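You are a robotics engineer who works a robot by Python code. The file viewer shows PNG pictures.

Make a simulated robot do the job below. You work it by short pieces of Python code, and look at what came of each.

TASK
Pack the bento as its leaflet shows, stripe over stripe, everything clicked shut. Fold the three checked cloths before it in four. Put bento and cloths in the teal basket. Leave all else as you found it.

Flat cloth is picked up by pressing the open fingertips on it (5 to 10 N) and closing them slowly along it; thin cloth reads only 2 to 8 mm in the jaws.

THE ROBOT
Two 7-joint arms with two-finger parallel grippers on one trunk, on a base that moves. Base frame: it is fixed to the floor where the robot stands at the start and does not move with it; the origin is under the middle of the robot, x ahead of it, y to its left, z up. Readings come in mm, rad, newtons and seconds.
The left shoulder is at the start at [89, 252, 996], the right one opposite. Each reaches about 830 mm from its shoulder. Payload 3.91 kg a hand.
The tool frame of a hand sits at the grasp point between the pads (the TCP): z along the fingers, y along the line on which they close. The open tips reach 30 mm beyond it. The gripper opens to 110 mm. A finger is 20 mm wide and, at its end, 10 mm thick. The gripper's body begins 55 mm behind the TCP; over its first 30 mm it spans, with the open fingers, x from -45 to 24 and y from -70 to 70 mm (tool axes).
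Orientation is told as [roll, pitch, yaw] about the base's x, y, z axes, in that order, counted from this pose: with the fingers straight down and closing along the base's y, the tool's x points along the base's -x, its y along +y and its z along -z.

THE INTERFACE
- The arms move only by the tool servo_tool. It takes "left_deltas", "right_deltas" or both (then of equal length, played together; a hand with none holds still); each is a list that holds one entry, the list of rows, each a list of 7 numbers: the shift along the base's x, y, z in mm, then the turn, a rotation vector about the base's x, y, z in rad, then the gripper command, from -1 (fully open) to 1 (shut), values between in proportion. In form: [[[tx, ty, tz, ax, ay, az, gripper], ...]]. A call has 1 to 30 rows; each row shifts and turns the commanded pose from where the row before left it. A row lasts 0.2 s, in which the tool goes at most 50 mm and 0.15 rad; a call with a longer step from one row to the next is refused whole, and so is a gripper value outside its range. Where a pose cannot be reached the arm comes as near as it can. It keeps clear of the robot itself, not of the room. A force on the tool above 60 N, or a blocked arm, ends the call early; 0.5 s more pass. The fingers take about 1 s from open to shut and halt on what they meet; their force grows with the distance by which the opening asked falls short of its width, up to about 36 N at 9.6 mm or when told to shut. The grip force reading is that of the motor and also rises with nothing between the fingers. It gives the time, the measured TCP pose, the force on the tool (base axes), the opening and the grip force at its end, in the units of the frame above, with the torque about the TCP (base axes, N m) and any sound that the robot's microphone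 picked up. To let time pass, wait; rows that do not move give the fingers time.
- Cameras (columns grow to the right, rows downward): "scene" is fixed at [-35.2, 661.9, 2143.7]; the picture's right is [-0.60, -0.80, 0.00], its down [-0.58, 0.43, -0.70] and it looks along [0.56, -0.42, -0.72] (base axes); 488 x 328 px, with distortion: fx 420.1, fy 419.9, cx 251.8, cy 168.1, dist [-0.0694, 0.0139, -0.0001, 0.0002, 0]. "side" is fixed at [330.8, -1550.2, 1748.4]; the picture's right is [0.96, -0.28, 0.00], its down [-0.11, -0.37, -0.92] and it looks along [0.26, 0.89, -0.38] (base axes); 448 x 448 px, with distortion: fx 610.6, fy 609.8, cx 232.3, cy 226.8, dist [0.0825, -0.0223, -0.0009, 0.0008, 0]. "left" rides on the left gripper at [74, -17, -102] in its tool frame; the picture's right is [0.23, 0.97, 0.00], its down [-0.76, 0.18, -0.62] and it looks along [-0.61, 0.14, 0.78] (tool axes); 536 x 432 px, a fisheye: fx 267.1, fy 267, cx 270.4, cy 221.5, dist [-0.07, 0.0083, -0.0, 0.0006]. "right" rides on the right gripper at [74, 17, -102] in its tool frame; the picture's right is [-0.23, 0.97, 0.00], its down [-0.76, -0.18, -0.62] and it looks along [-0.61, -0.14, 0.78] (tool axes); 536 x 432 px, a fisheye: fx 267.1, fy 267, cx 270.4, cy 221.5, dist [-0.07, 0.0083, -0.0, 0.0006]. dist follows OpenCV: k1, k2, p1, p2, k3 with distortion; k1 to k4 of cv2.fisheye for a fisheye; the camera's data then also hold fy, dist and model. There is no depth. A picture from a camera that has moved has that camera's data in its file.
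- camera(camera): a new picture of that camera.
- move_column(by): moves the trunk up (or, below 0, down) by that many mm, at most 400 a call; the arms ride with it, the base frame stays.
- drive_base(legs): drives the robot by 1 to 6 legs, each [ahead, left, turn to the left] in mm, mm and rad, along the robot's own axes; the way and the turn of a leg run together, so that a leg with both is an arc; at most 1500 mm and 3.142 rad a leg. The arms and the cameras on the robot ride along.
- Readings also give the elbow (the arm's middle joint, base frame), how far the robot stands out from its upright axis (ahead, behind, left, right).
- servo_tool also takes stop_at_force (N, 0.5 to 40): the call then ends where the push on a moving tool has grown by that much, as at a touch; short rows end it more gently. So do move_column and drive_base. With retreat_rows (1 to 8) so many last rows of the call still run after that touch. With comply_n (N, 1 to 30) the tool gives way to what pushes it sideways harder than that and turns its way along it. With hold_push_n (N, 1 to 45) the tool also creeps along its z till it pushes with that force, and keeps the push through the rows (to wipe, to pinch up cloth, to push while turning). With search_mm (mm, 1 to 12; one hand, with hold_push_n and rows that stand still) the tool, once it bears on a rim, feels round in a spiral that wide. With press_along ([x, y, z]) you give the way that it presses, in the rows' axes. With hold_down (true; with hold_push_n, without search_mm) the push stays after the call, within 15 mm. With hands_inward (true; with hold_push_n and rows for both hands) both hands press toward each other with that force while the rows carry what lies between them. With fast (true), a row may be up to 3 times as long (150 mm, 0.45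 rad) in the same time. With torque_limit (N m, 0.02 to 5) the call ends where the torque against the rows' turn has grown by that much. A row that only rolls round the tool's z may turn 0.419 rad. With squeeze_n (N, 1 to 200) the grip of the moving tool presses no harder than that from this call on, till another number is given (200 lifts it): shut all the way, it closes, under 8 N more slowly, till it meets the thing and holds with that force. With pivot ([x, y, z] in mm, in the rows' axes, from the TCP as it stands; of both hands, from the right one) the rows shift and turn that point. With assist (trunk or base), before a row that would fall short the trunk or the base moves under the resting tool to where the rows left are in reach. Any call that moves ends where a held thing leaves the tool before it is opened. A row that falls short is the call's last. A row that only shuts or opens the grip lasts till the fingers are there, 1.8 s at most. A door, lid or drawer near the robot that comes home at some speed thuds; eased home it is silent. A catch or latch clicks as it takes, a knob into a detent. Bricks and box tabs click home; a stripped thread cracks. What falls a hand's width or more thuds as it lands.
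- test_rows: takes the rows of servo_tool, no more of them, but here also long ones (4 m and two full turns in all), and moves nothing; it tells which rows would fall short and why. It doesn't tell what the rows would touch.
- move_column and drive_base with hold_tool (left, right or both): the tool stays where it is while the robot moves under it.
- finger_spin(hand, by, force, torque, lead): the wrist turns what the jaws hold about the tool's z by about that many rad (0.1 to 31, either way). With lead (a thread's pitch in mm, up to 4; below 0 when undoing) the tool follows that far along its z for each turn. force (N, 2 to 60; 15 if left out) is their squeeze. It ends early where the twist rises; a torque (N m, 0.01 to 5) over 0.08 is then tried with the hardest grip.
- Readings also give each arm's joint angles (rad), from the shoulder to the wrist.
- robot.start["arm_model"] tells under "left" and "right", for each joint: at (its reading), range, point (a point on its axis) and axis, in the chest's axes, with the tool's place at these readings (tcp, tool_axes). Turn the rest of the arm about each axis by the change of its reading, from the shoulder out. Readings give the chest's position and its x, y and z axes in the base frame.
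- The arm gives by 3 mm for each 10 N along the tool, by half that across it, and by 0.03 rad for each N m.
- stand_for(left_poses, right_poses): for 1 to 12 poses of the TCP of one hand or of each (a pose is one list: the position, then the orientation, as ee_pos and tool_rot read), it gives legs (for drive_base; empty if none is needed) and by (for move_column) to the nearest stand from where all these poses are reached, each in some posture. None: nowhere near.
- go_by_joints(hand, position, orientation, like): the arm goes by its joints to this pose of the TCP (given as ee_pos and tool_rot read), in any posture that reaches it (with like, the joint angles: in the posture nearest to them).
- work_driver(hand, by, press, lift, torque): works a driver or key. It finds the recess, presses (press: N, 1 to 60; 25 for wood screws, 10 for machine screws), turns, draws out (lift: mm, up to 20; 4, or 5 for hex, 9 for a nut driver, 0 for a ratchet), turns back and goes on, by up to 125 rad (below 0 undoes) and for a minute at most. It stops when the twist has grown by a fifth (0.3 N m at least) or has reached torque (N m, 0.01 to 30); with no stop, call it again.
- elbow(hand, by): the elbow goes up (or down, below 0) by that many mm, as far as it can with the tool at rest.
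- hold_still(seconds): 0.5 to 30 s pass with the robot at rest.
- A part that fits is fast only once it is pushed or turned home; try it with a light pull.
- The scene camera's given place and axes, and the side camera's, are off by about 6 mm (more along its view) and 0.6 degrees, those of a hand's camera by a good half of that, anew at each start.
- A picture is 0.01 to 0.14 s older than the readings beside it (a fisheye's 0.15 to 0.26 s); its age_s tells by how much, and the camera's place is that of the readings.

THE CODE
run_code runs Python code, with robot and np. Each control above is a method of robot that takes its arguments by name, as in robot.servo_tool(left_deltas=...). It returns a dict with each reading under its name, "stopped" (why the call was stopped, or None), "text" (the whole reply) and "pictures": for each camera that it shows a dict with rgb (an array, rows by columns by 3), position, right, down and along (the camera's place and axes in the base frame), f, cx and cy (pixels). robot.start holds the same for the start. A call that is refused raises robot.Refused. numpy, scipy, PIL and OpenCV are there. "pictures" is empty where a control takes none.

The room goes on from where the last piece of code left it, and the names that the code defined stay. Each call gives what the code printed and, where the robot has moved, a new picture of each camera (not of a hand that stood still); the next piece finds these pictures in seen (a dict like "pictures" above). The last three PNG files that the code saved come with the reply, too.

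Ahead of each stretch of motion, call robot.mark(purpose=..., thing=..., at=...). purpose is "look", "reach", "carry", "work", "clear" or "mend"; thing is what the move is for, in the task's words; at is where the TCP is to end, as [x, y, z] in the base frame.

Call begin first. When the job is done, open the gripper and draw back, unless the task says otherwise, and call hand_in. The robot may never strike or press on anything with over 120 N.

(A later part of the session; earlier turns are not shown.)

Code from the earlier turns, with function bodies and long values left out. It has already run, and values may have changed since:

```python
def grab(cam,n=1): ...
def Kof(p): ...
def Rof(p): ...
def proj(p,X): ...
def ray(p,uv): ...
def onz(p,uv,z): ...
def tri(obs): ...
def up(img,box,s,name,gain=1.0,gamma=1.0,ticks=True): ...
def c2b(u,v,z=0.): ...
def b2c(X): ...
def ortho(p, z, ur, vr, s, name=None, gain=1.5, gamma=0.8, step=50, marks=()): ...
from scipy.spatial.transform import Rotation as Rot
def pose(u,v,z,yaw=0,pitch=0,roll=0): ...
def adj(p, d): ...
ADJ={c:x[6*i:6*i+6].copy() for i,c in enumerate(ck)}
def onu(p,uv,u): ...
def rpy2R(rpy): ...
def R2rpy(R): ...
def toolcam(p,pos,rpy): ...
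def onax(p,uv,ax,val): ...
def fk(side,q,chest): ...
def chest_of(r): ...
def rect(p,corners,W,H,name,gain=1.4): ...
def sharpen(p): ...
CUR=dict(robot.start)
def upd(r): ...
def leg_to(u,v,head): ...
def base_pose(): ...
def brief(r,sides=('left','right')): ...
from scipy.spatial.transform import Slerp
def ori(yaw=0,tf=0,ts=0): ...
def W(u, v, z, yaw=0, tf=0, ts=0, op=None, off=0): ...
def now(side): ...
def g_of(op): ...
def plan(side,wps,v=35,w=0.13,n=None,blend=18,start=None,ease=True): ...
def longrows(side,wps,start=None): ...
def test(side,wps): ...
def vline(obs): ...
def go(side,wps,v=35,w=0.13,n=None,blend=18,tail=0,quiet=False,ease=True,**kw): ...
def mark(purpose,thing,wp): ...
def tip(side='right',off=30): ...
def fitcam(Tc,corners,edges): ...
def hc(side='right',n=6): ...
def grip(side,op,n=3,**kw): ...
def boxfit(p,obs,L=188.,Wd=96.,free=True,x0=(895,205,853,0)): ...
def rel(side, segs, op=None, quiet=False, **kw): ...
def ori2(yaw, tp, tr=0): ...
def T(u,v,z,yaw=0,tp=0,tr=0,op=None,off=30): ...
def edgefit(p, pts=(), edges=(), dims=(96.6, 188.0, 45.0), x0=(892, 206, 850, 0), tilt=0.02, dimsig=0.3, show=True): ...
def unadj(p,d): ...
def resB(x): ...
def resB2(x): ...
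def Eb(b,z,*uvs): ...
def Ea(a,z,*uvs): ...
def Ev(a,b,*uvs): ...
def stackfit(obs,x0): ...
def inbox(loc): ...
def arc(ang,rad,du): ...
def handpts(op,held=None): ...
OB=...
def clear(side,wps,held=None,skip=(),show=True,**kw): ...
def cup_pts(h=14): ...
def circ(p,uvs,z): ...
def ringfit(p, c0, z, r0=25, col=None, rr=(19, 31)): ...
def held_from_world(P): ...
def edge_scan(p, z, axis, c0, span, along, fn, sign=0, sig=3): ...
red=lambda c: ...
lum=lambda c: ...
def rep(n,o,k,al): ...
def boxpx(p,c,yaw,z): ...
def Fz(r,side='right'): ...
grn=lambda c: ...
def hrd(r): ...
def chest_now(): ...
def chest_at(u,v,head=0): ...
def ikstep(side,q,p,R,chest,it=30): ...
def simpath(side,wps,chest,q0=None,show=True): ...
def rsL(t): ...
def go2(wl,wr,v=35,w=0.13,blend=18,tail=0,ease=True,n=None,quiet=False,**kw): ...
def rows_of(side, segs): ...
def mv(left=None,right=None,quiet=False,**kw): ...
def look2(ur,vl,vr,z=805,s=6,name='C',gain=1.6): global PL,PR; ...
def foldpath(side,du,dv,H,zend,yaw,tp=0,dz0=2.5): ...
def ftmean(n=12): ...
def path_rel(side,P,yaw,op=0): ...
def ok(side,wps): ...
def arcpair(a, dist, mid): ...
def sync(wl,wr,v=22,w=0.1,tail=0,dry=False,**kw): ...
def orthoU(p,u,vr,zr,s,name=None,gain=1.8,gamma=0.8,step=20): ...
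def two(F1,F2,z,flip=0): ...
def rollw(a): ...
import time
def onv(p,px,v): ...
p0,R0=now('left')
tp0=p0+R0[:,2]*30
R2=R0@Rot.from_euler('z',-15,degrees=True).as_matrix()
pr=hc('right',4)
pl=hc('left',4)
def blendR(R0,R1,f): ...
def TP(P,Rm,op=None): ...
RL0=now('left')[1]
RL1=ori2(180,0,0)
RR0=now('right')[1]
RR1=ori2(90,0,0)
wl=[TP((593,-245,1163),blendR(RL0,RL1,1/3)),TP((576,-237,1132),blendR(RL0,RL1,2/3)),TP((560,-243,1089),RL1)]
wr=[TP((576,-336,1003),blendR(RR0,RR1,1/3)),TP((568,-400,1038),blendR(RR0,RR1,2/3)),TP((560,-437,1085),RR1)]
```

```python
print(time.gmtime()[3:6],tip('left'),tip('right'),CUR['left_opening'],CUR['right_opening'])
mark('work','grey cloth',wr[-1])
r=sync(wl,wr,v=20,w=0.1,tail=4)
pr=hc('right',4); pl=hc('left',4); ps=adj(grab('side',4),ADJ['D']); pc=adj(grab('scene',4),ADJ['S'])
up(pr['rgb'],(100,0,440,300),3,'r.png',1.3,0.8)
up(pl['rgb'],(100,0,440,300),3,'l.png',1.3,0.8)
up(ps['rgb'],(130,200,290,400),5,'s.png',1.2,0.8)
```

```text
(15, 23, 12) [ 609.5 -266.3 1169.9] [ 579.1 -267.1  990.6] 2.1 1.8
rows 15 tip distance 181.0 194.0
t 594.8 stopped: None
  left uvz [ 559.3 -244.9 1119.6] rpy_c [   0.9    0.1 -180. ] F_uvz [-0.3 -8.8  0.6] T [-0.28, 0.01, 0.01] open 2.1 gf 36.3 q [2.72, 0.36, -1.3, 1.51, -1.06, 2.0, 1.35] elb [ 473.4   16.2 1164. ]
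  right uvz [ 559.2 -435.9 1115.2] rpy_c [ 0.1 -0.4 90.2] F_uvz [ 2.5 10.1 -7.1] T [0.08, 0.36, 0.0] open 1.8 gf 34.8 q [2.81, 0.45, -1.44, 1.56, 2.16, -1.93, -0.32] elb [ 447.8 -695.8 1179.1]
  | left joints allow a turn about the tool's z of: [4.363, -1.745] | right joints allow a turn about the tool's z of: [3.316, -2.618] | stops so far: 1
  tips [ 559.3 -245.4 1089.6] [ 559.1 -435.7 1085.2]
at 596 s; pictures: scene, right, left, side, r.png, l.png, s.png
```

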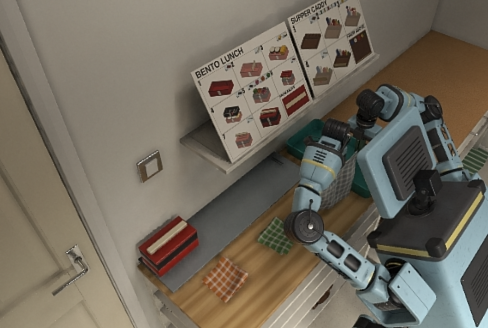

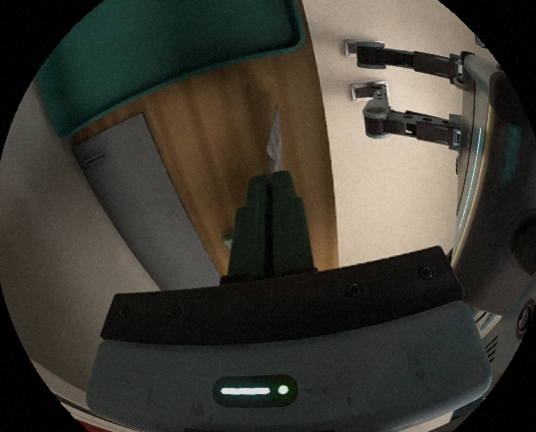

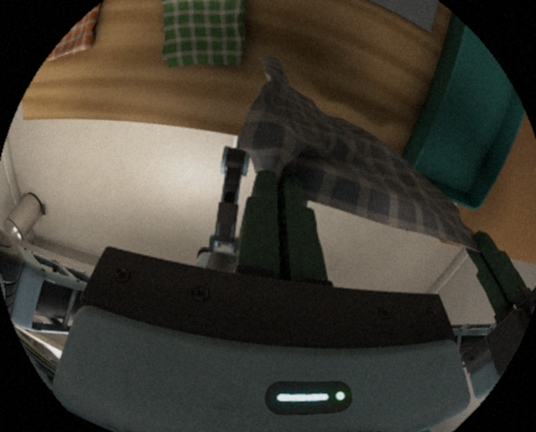

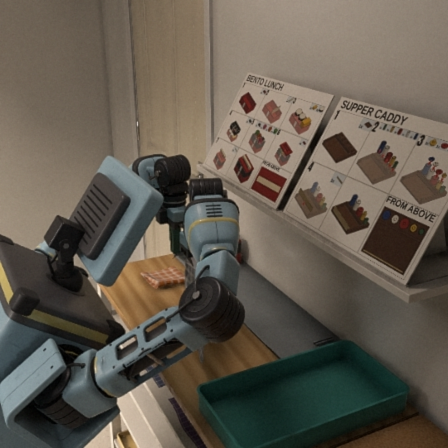

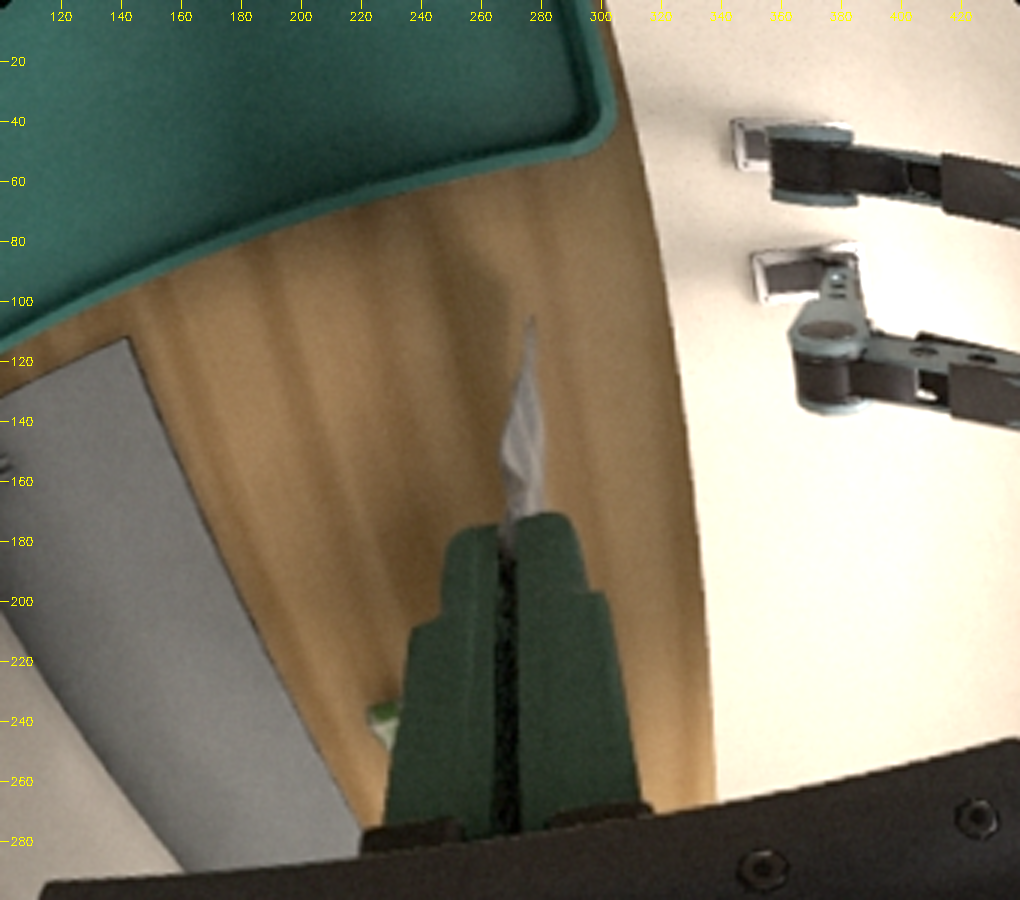

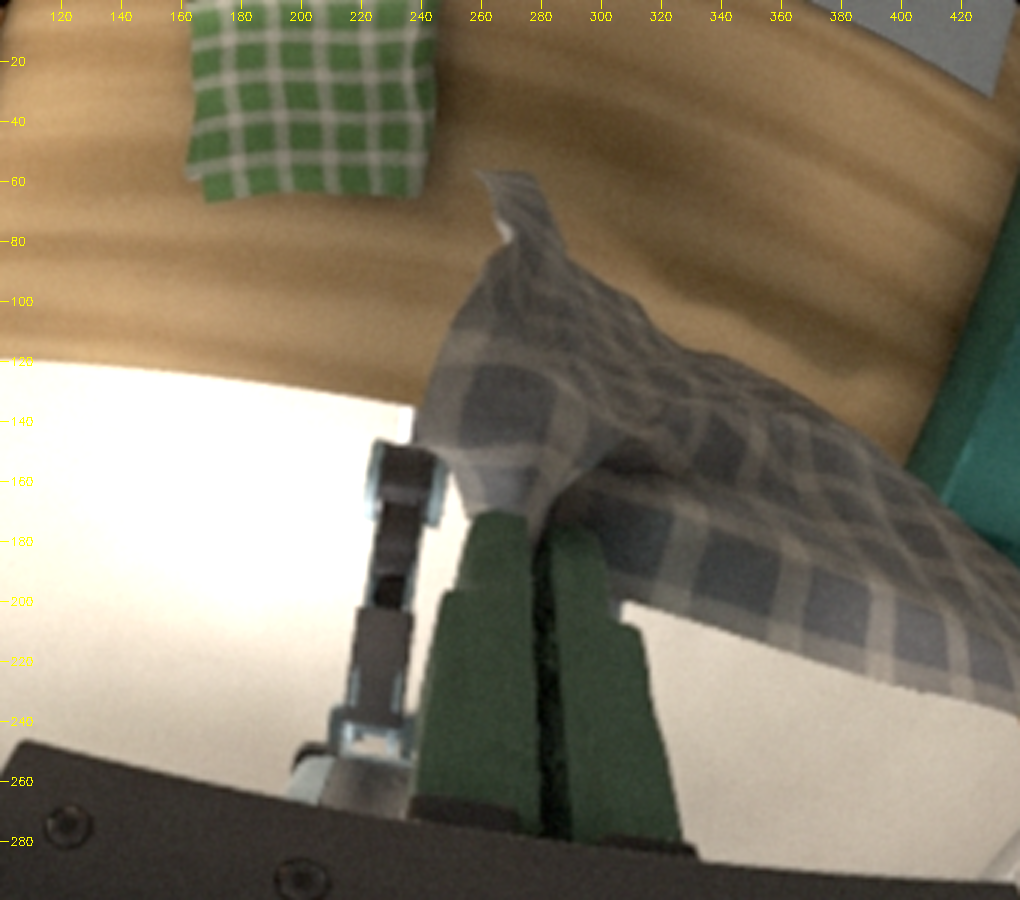

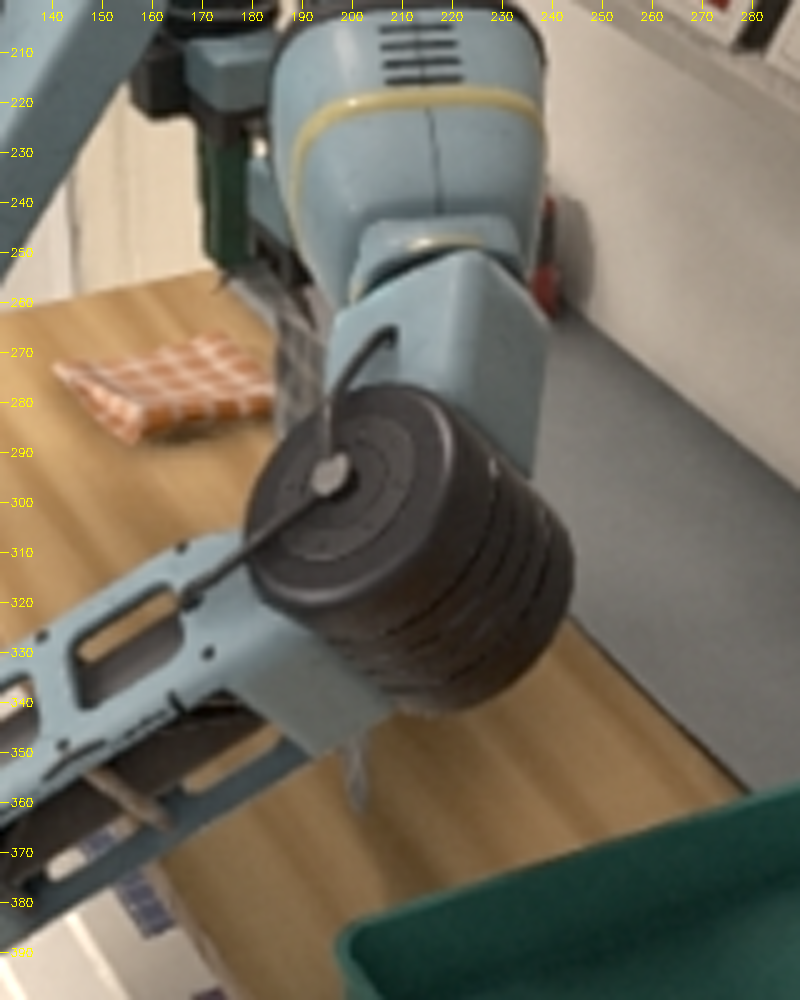

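```python
pc=adj(grab('scene',8),ADJ['S']); pl=hc('left',8)
up(pc['rgb'],(280,130,380,240),8,'s.png',1.3,0.8)
up(pl['rgb'],(220,30,500,270),4,'l.png',1.8,0.8)
X,res=tri([(pr,(277,104)),(ps,(201.5,362))]); print('right bottom',b2c(X),res, proj(pl,X),proj(pc,X))
for z in (840,850,860,870,880): print(z,b2c(onz(pl,(259,57),z)),b2c(onz(pl,(276,57),z)))
```

```text
right bottom [ 549.2 -428.2  865.4] [array([1.6, 0.5]), array([0.9, 0.1])] [[386.  142.5]] [[348.5 193.8]]
840 [[ 617.8 -217.4  840. ]] [[ 622.9 -239.9  840. ]]
850 [[ 618.3 -217.6  850. ]] [[ 623.2 -239.4  850. ]]
860 [[ 618.7 -217.7  860. ]] [[ 623.5 -239.   860. ]]
870 [[ 619.1 -217.8  870. ]] [[ 623.8 -238.5  870. ]]
880 [[ 619.5 -218.   880. ]] [[ 624.1 -238.1  880. ]]
at 596 s; pictures: s.png, l.png
```

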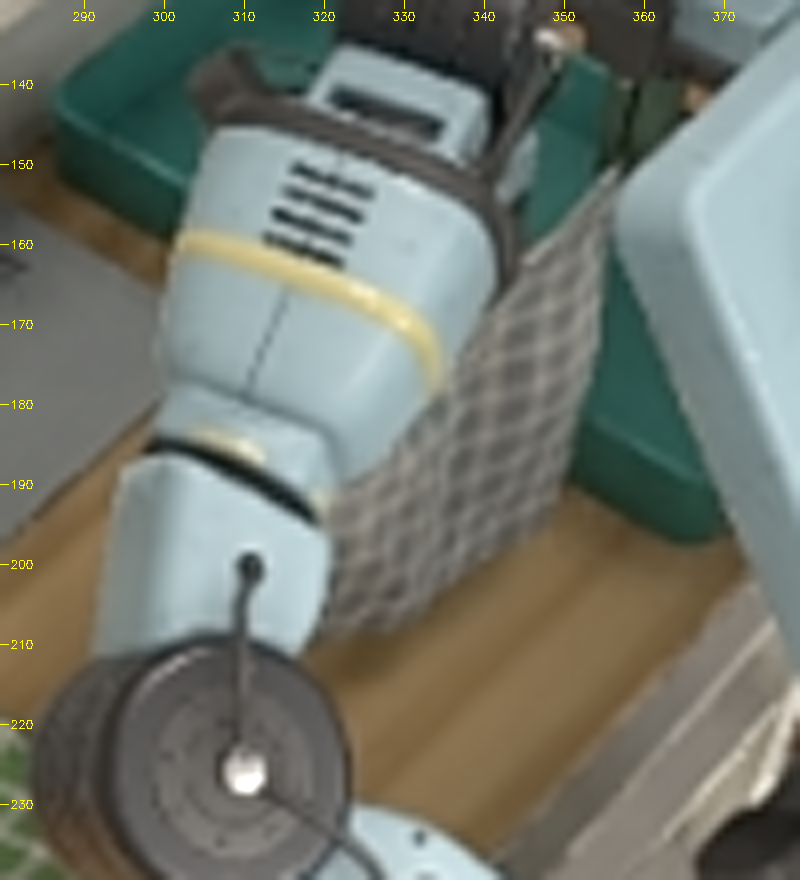

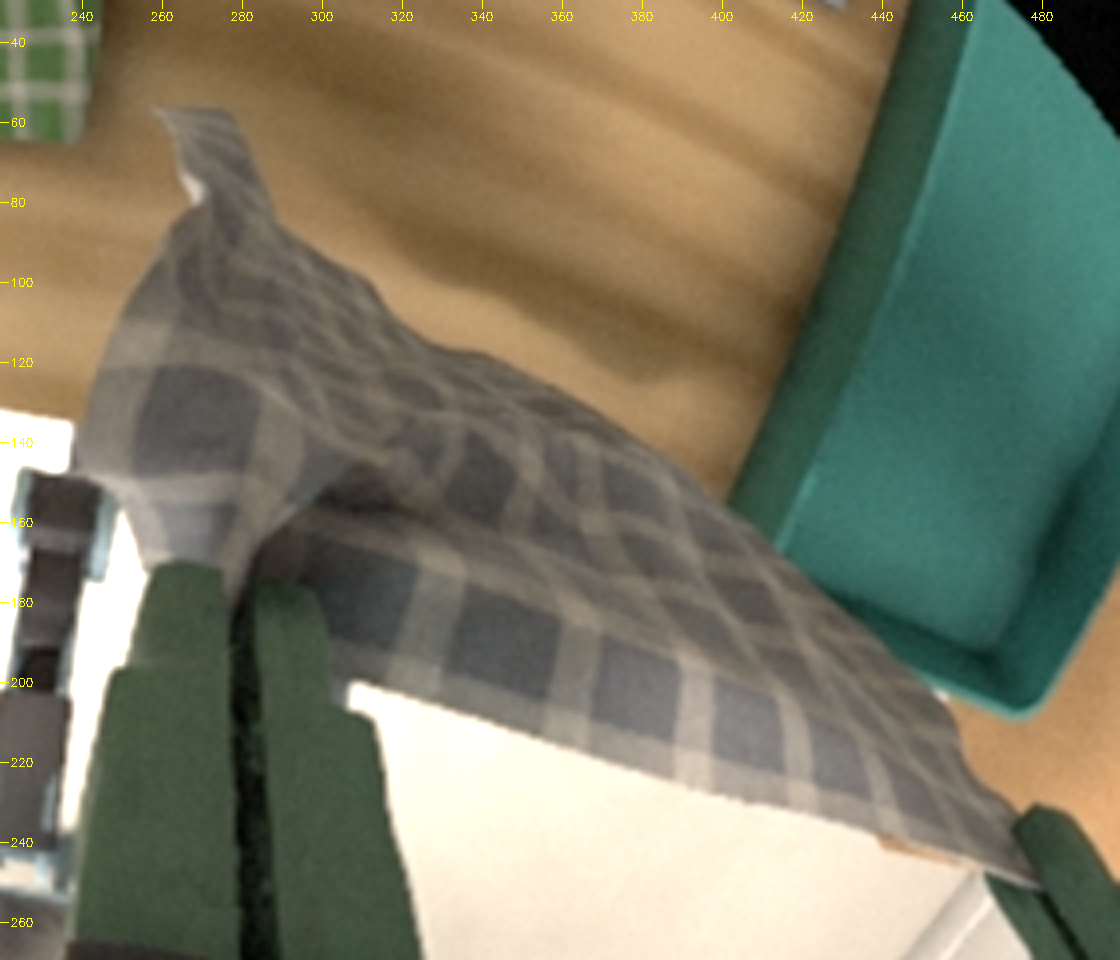

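```python
def tricurve(pa,pxa,pb,curve):
    curve=np.array(curve,float); t=np.linspace(0,len(curve)-1,200); C=np.c_[np.interp(t,range(len(curve)),curve[:,0]),np.interp(t,range(len(curve)),curve[:,1])]
    best=[]
    for c in C:
        X,res=tri([(pa,pxa),(pb,tuple(c))]); best.append((np.linalg.norm(res[0])+np.linalg.norm(res[1]),b2c(X),c))
    best.sort(key=lambda a:a[0]); return best[0]
cur=[(386,142),(365,127),(345,118),(328,115),(318,110),(310,99),(288,88),(283,72),(277,57),(259,57)]
for px in [(348,194.5),(343,198),(337,202.5),(330,207.5),(324,209),(320,209)]:
    e,X,c=tricurve(pc,px,pl,cur); print(px,round(e,1),X,c.round())
for z in (850,870,890): print(proj(pc,c2b(618,-218,z)),proj(ps,c2b(618,-218,z)))
# top edge in left picture
for px in [(306,200),(350,212),(400,227),(450,243),(478,251)]: print(px,b2c(onz(pl,px,1092)))
print('corner',[b2c(onz(pl,(239,147),z)) for z in (1060,1075,1090)])
```

```text
(348, 194.5) 0.4 [ 549.9 -427.4  861.9] [385. 141.]
(343, 198) 0.2 [ 556.3 -400.7  858. ] [371. 131.]
(337, 202.5) 0.1 [ 561.7 -366.   857.1] [352. 121.]
(330, 207.5) 0.0 [ 563.8 -317.7  868.7] [323. 112.]
(324, 209) 0.0 [ 577.1 -296.1  868.5] [310.  99.]
(320, 209) 0.1 [ 583.5 -275.5  882.4] [298.  93.]
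[[303.  218.4]] [[192.8 321.2]]
[[303.5 215.2]] [[192.6 315. ]]
[[303.9 211.9]] [[192.5 308.7]]
(306, 200) [[ 557.3 -263.4 1092. ]]
(350, 212) [[ 555.2 -292.6 1092. ]]
(400, 227) [[ 551.9 -334.6 1092. ]]
(450, 243) [[ 547.2 -396.6 1092. ]]
(478, 251) [[ 544.9 -448.5 1092. ]]
corner [array([[ 567.5, -220.6, 1060. ]]), array([[ 573.8, -220.8, 1075. ]]), array([[ 580.2, -221. , 1090. ]])]
at 596 s; pictures: none, as the robot has not moved
```

```python
HL=[(505,1042),(570,1012),(640,952),(668,915)]
wr=[T(u,-441,z,90) for u,z in HL]
wl=[T(u-du,-258,z+4-12,180) for (u,z),du in zip(HL,(15,15,12,8))]
t=robot.test_rows(left_deltas=[longrows('left',wl)],right_deltas=[longrows('right',wr)])['text']; print(t)
if 'every row' in t:
    mark('work','grey cloth',wr[-1])
    r=sync(wl,wr,v=17,w=0.1,tail=4)
    pr=hc('right',4); pl=hc('left',4); ps=adj(grab('side',4),ADJ['D']); pc=adj(grab('scene',4),ADJ['S'])
    ortho(pr,803,(470,720),(-500,-180),3,'r.png',1.4,0.8)
    ortho(pl,806,(470,720),(-500,-180),3,'l.png',1.4,0.8)
    ortho(pc,803,(470,720),(-500,-180),3,'s.png',1.3,0.8)
```

```text
every row is in reach
rows 19 tip distance 183.0 190.0
t 600.9 stopped: None
  left uvz [ 660.6 -256.4  936.9] rpy_c [ -0.3  -0.3 179.9] F_uvz [-0.2 -3.5  0.5] T [-0.13, -0.05, 0.04] open 2.1 gf 36.3 q [2.47, 0.34, -1.56, 1.46, -1.32, 1.7, 1.15] elb [ 510.4    7.8 1083. ]
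  right uvz [ 667.8 -442.2  944.7] rpy_c [ 0.   0.7 89.8] F_uvz [ 2.1  4.7 -7. ] T [-0.07, 0.38, 0.01] open 1.8 gf 34.0 q [2.53, 0.44, -1.64, 1.49, 1.86, -1.68, -0.52] elb [ 492.8 -690.3 1096.2]
  | left joints allow a turn about the tool's z of: [4.189, -1.92] | right joints allow a turn about the tool's z of: [3.665, -2.443] | stops so far: 1
  tips [ 660.4 -256.2  906.9] [ 667.8 -442.6  914.7]
at 601 s; pictures: scene, right, left, side, r.png, l.png, s.png
```

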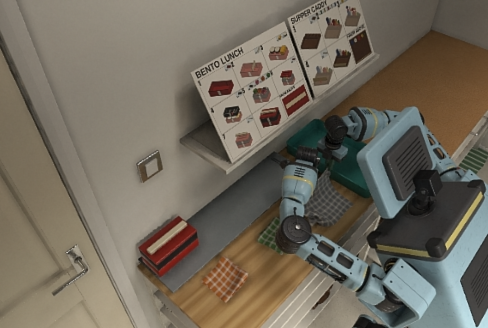

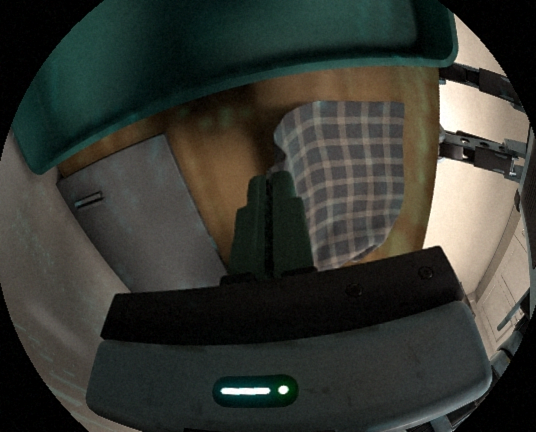

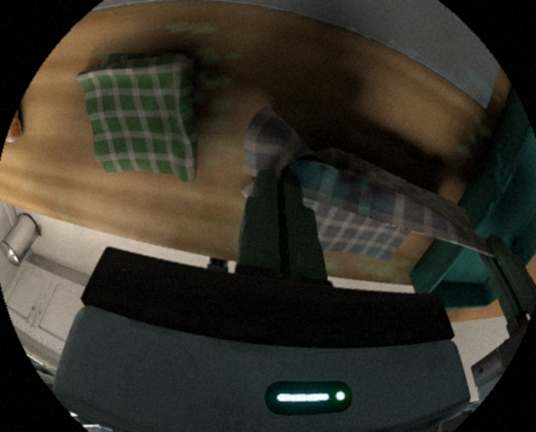

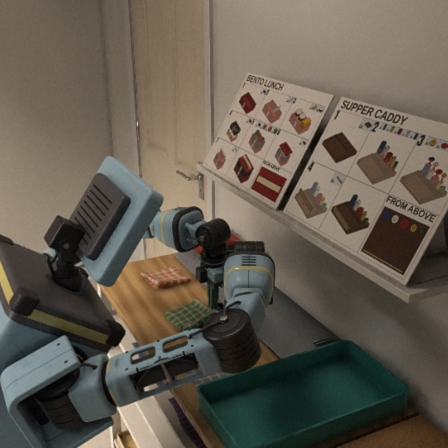

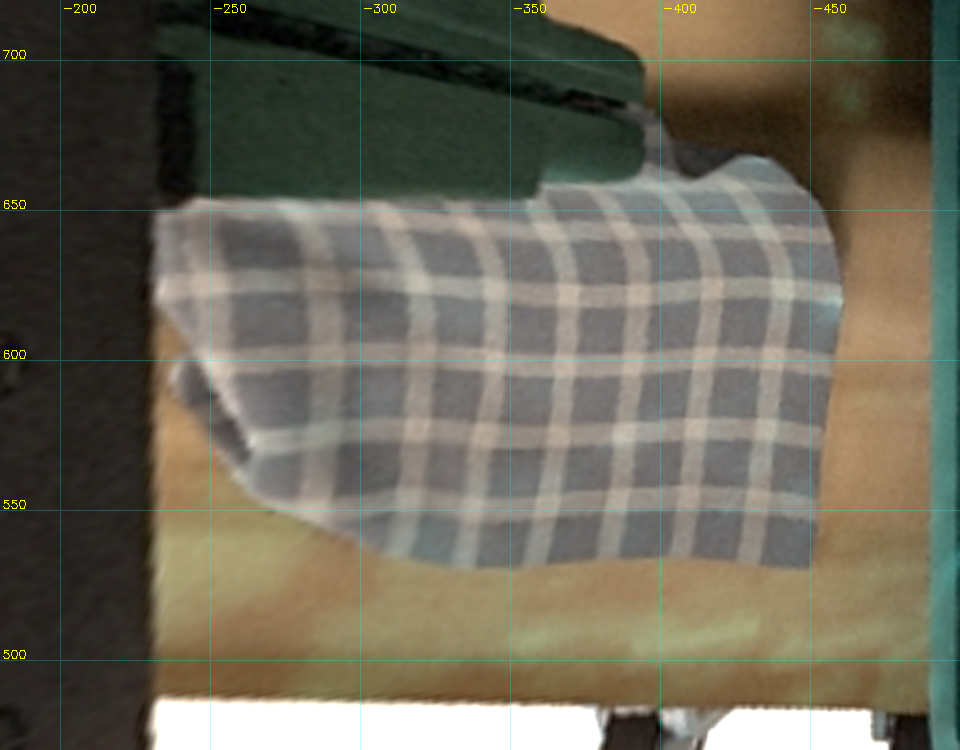

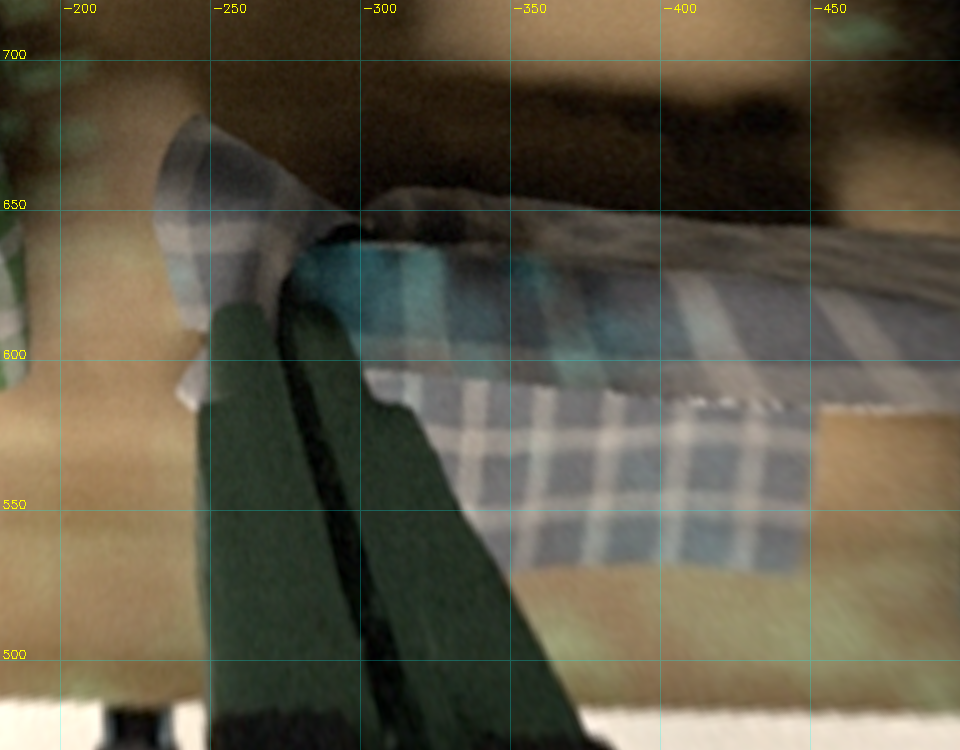

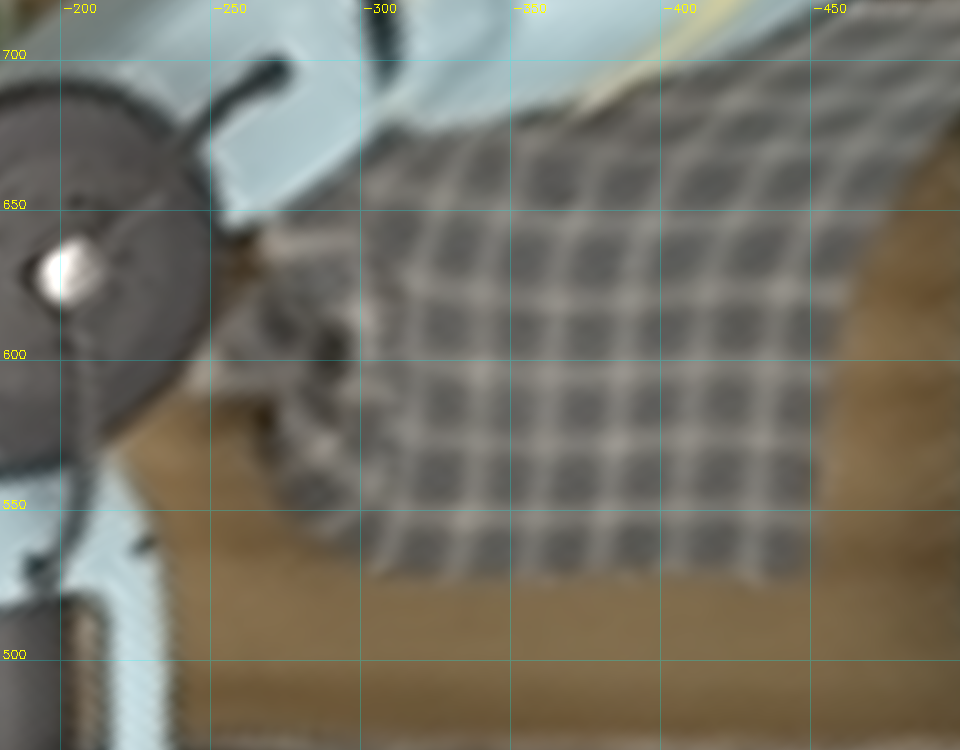

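```python
wr=[T(715,-444,916,90),T(760,-447,914,90)]
wl=[T(709,-261,908,180),T(756,-265,906,180)]
t=robot.test_rows(left_deltas=[longrows('left',wl)],right_deltas=[longrows('right',wr)])['text']; print(t)
print(clear('left',wl)); print(clear('right',wr))
print(OB)
```

```text
every row is in reach
clearance {}
29.451691016219595
clearance {'shelf': 21.4}
21.44853437994243
{'wall': (968, 1100, -2000, 2000, 0, 2000), 'shelf': (750, 970, -880, 42, 1202, 1500), 'counter': (477, 955, -1500, 325, 700, 805), 'mat': (770, 975, -470, 313, 700, 812), 'bento': (851, 952, 116, 306, 800, 902), 'bkL': (495, 944, -503, -496, 800, 858), 'bkR': (495, 944, -739, -732, 800, 858), 'bkN': (494, 501, -739, -496, 800, 858), 'bkF': (938, 945, -739, -496, 800, 858), 'ribs': (883, 920, 125, 298, 900, 917), 'orangeC': (612, 756, 85, 218, 800, 822), 'greenC': (583, 725, -195, -40, 800, 824)}
at 601 s; pictures: scene, side
```

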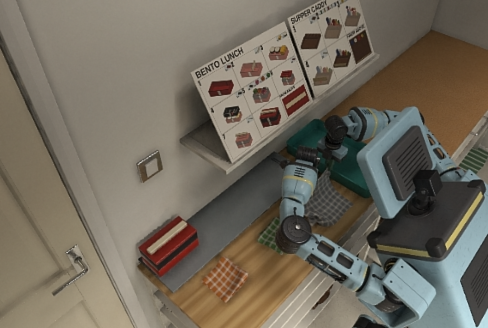

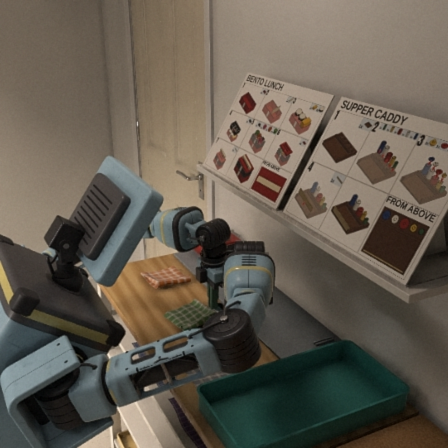

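```python
wr=[T(715,-444,916,90,0,-6),T(762,-447,914,90,0,-12)]
wl=[T(709,-262,908,180,-6),T(758,-265,906,180,-12)]
print([b2c(-w[1][:,2]*100) for w in (wr[-1],wl[-1])])
t=robot.test_rows(left_deltas=[longrows('left',wl)],right_deltas=[longrows('right',wr)])['text']; print(t)
if 'every row' in t and b2c(-wr[-1][1][:,2]*100)[0]<0 and b2c(-wl[-1][1][:,2]*100)[0]<0:
    mark('mend','grey cloth',wr[-1])
    r=sync(wl,wr,v=13,w=0.1,tail=4)
    pr=hc('right',4); pl=hc('left',4); pc=adj(grab('scene',4),ADJ['S'])
    ortho(pr,803,(500,780),(-500,-180),3,'r.png',1.4,0.8)
    ortho(pl,806,(500,780),(-500,-180),3,'l.png',1.4,0.8)
    ortho(pc,803,(500,780),(-500,-180),3,'s.png',1.3,0.8)
```

```text
[array([-20.8,   0. ,  97.8]), array([-20.8,   0. ,  97.8])]
every row is in reach
rows 9 tip distance 182.0 187.0
t 603.6 stopped: None
  left uvz [ 751.9 -264.5  935.2] rpy_c [  -0.6   12.  -179.7] F_uvz [-0.5 -1.3  0.2] T [-0.03, -0.06, 0.04] open 2.1 gf 36.3 q [2.46, 0.22, -1.61, 1.19, -1.52, 1.58, 0.98] elb [ 519.2  -29.8 1079.8]
  right uvz [ 756.5 -447.2  943.3] rpy_c [-12.   -0.2  90. ] F_uvz [ 1.7  2.6 -6.7] T [-0.14, 0.16, -0.02] open 1.8 gf 34.6 q [2.5, 0.36, -1.66, 1.26, 1.67, -1.54, -0.68] elb [ 502.9 -666.8 1088.9]
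  | left joints allow a turn about the tool's z of: [3.84, -2.094] | right joints allow a turn about the tool's z of: [3.665, -2.269] | stops so far: 1
  tips [ 758.1 -264.1  905.9] [ 762.7 -447.2  914. ]
at 604 s; pictures: scene, right, left, side, r.png, l.png, s.png
```

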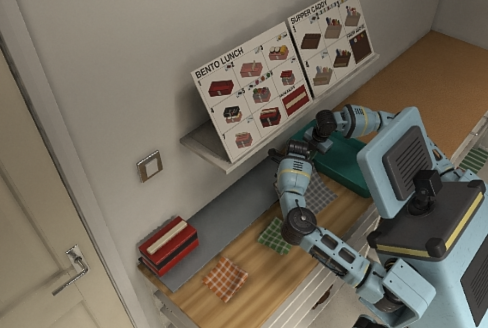

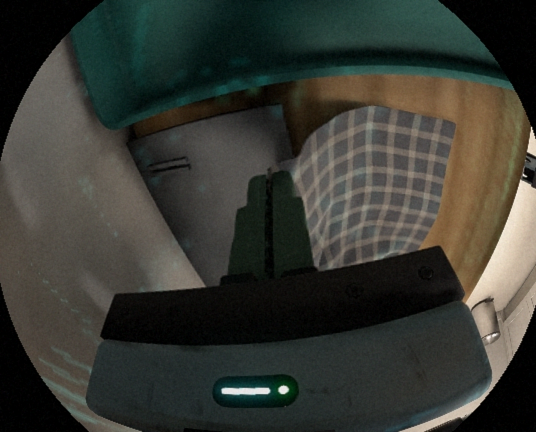

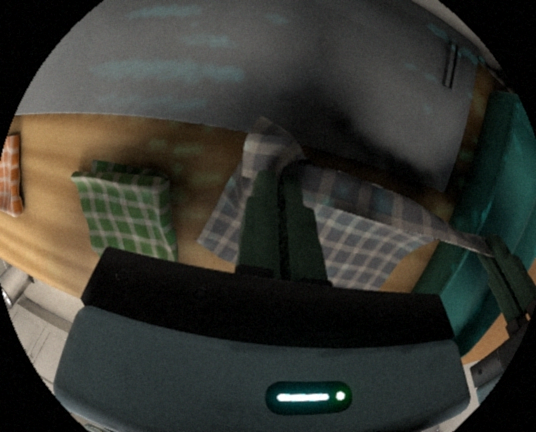

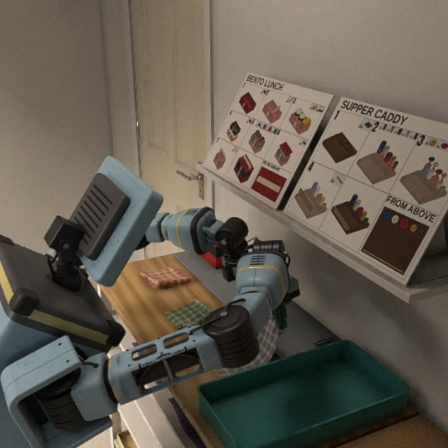

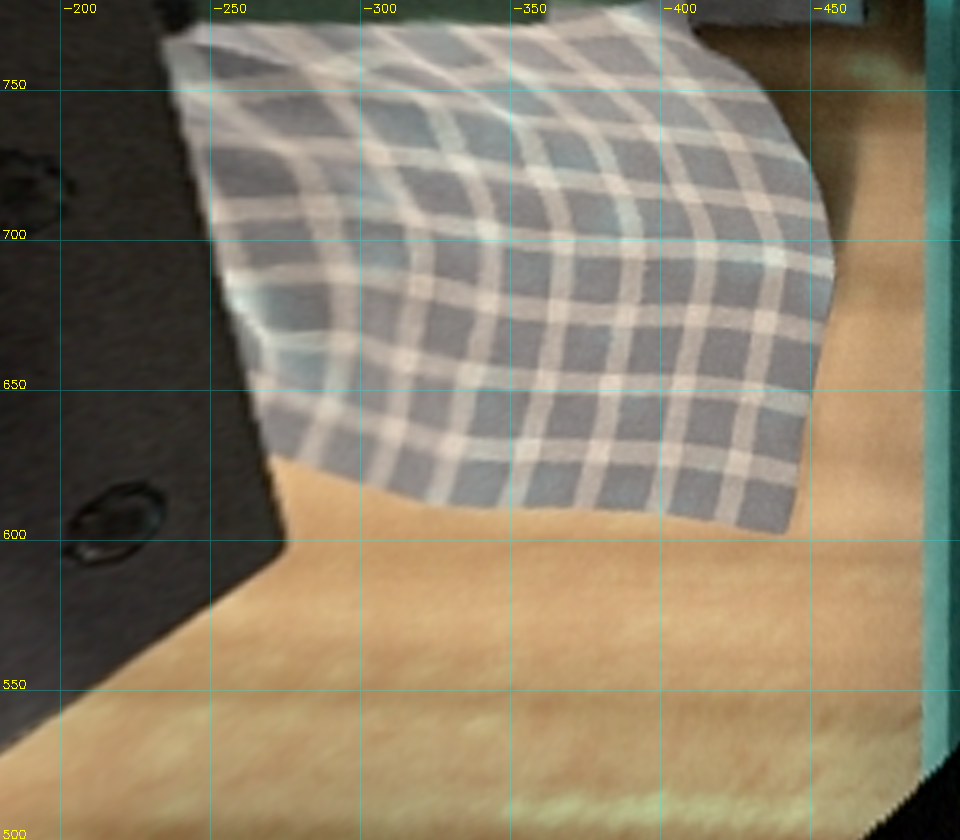

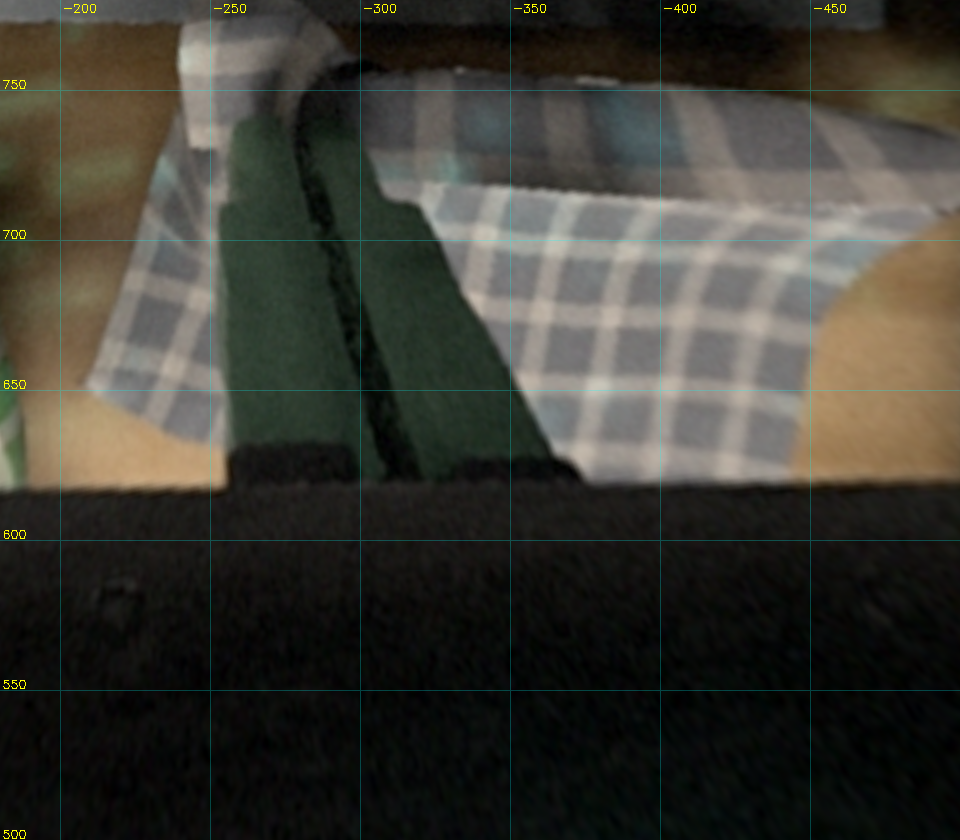

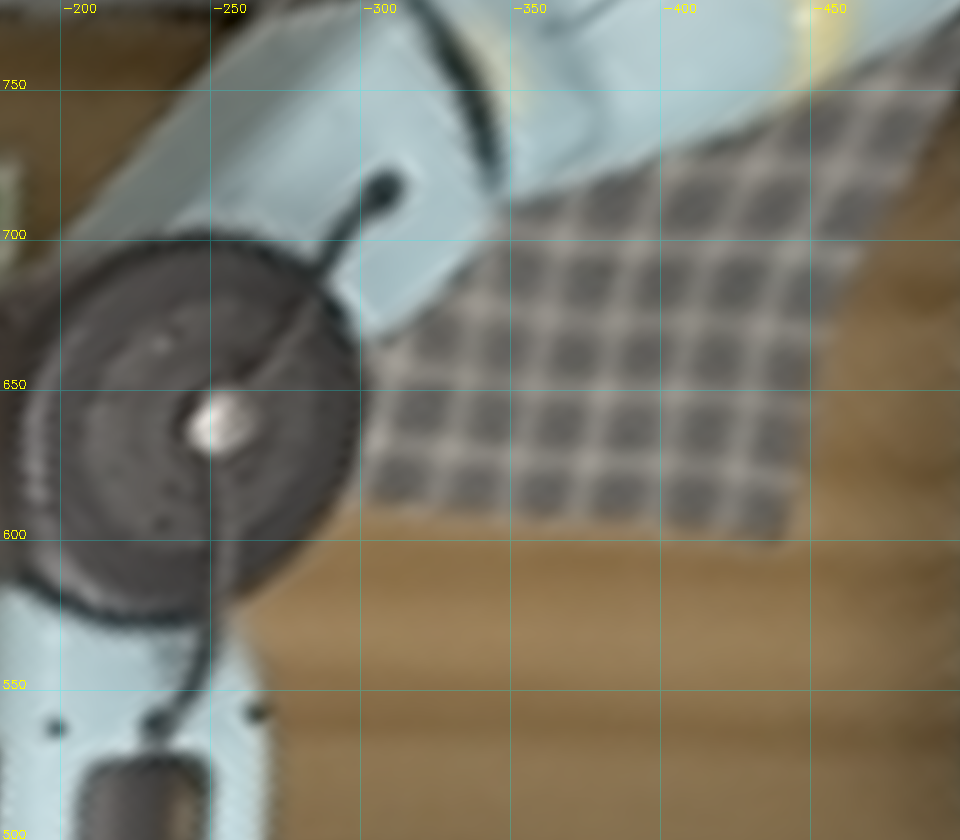

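```python
PR=[(722,-445,905,-8),(680,-441,882,-4),(644,-437,848,0),(627,-435,820,0),(623,-434,810,0)]
PL=[(738,-262,890,-8),(702,-259,872,-4),(671,-256,846,0),(657,-254,824,0),(653,-253,815,0)]
wr=[T(u,v,z,90-8*min(1,i/3),0,a) for i,(u,v,z,a) in enumerate(PR)]
wl=[T(u,v,z,180-8*min(1,i/3),a) for i,(u,v,z,a) in enumerate(PL)]
t=robot.test_rows(left_deltas=[longrows('left',wl)],right_deltas=[longrows('right',wr)])['text']; print(t)
if 'every row' in t:
    mark('work','grey cloth',wr[-1])
    r=sync(wl,wr,v=14,w=0.1,tail=3)
    pr=hc('right',4); pl=hc('left',4); pc=adj(grab('scene',4),ADJ['S'])
    ortho(pr,803,(540,800),(-500,-180),3,'r.png',1.6,0.8)
    ortho(pl,806,(540,800),(-500,-180),3,'l.png',1.6,0.8)
    ortho(pc,803,(540,800),(-500,-180),3,'s.png',1.3,0.8)
```

```text
every row is in reach
rows 14 tip distance 183.0 184.0
t 607.1 stopped: None
  left uvz [ 653.1 -252.3  844.9] rpy_c [  0.1   0.1 171.7] F_uvz [-0.4 -0.8  0.1] T [0.03, -0.04, 0.04] open 2.1 gf 36.0 q [2.34, 0.39, -1.64, 1.59, -1.44, 1.55, 1.06] elb [ 514.7   24.2 1038. ]
  right uvz [ 623. -434.  840.] rpy_c [-0.2 -0.1 81.9] F_uvz [ 2.1  1.4 -6.3] T [-0.09, 0.31, 0.06] open 1.8 gf 33.8 q [2.4, 0.51, -1.72, 1.78, 1.72, -1.48, -0.19] elb [ 494.2 -714.2 1052.1]
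  | left joints allow a turn about the tool's z of: [4.014, -1.92] | right joints allow a turn about the tool's z of: [3.491, -2.793] | stops so far: 1
  tips [ 653.2 -252.4  814.9] [ 623.1 -434.   810. ]
at 607 s; pictures: scene, right, left, side, r.png, l.png, s.png
```

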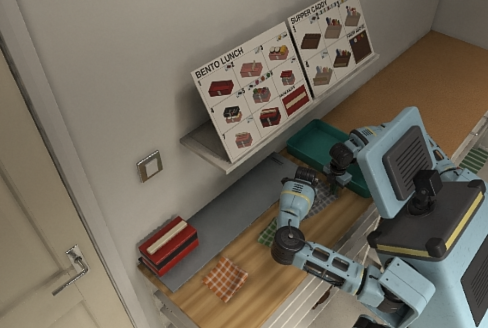

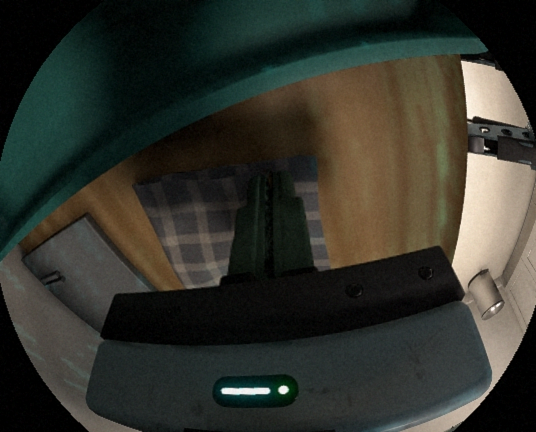

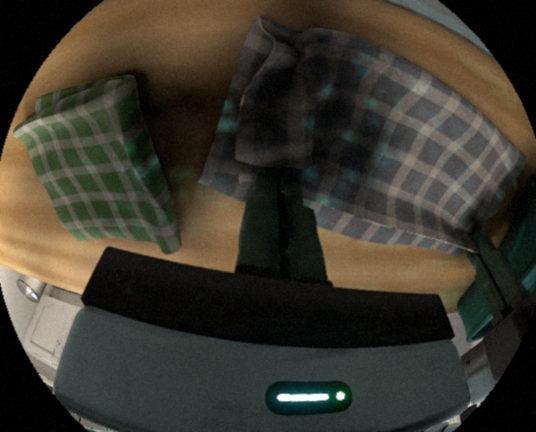

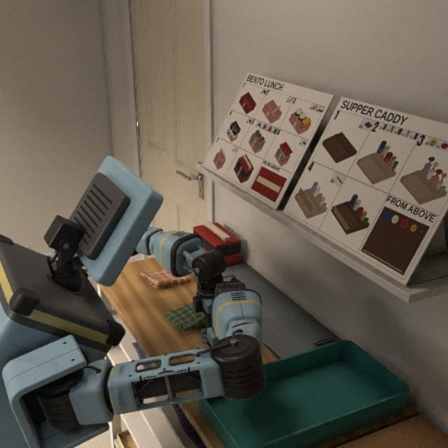

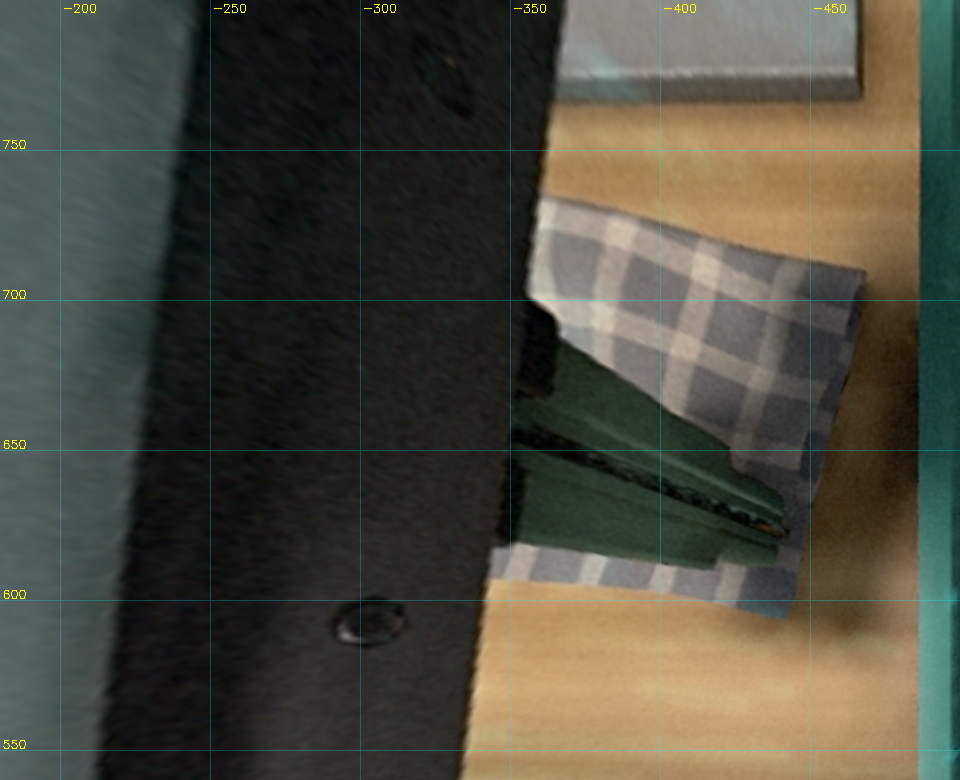

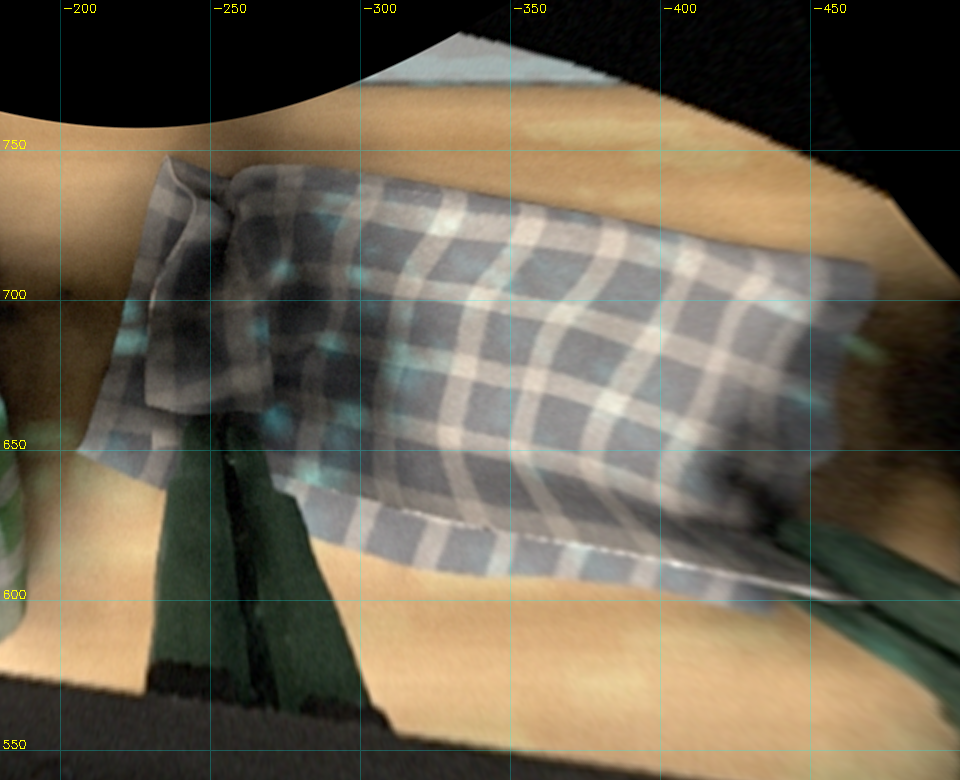

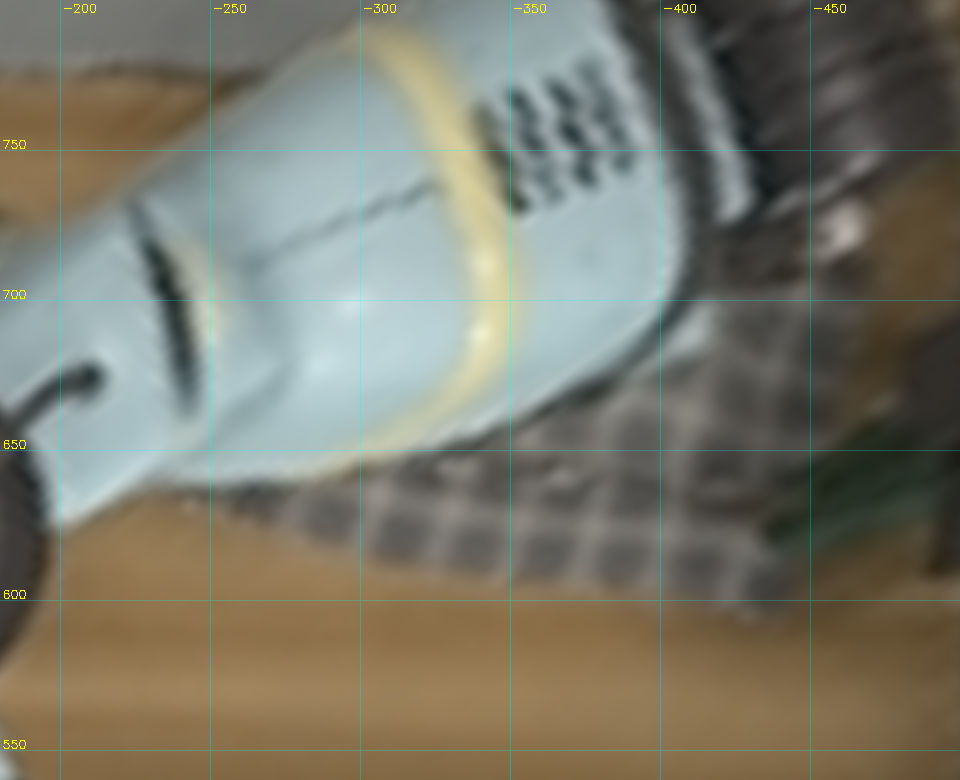

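```python
pl=hc('left',12)
up(pl['rgb'],(185,0,365,240),5,'l.png',2.6,0.75)
up(pl['rgb'],(340,100,536,290),5,'r.png',1.8,0.75)
ps=adj(grab('side',8),ADJ['D']); up(ps['rgb'],(170,290,290,400),8,'s.png',1.4,0.8)
```

```text
at 607 s; pictures: l.png, r.png, s.png
```

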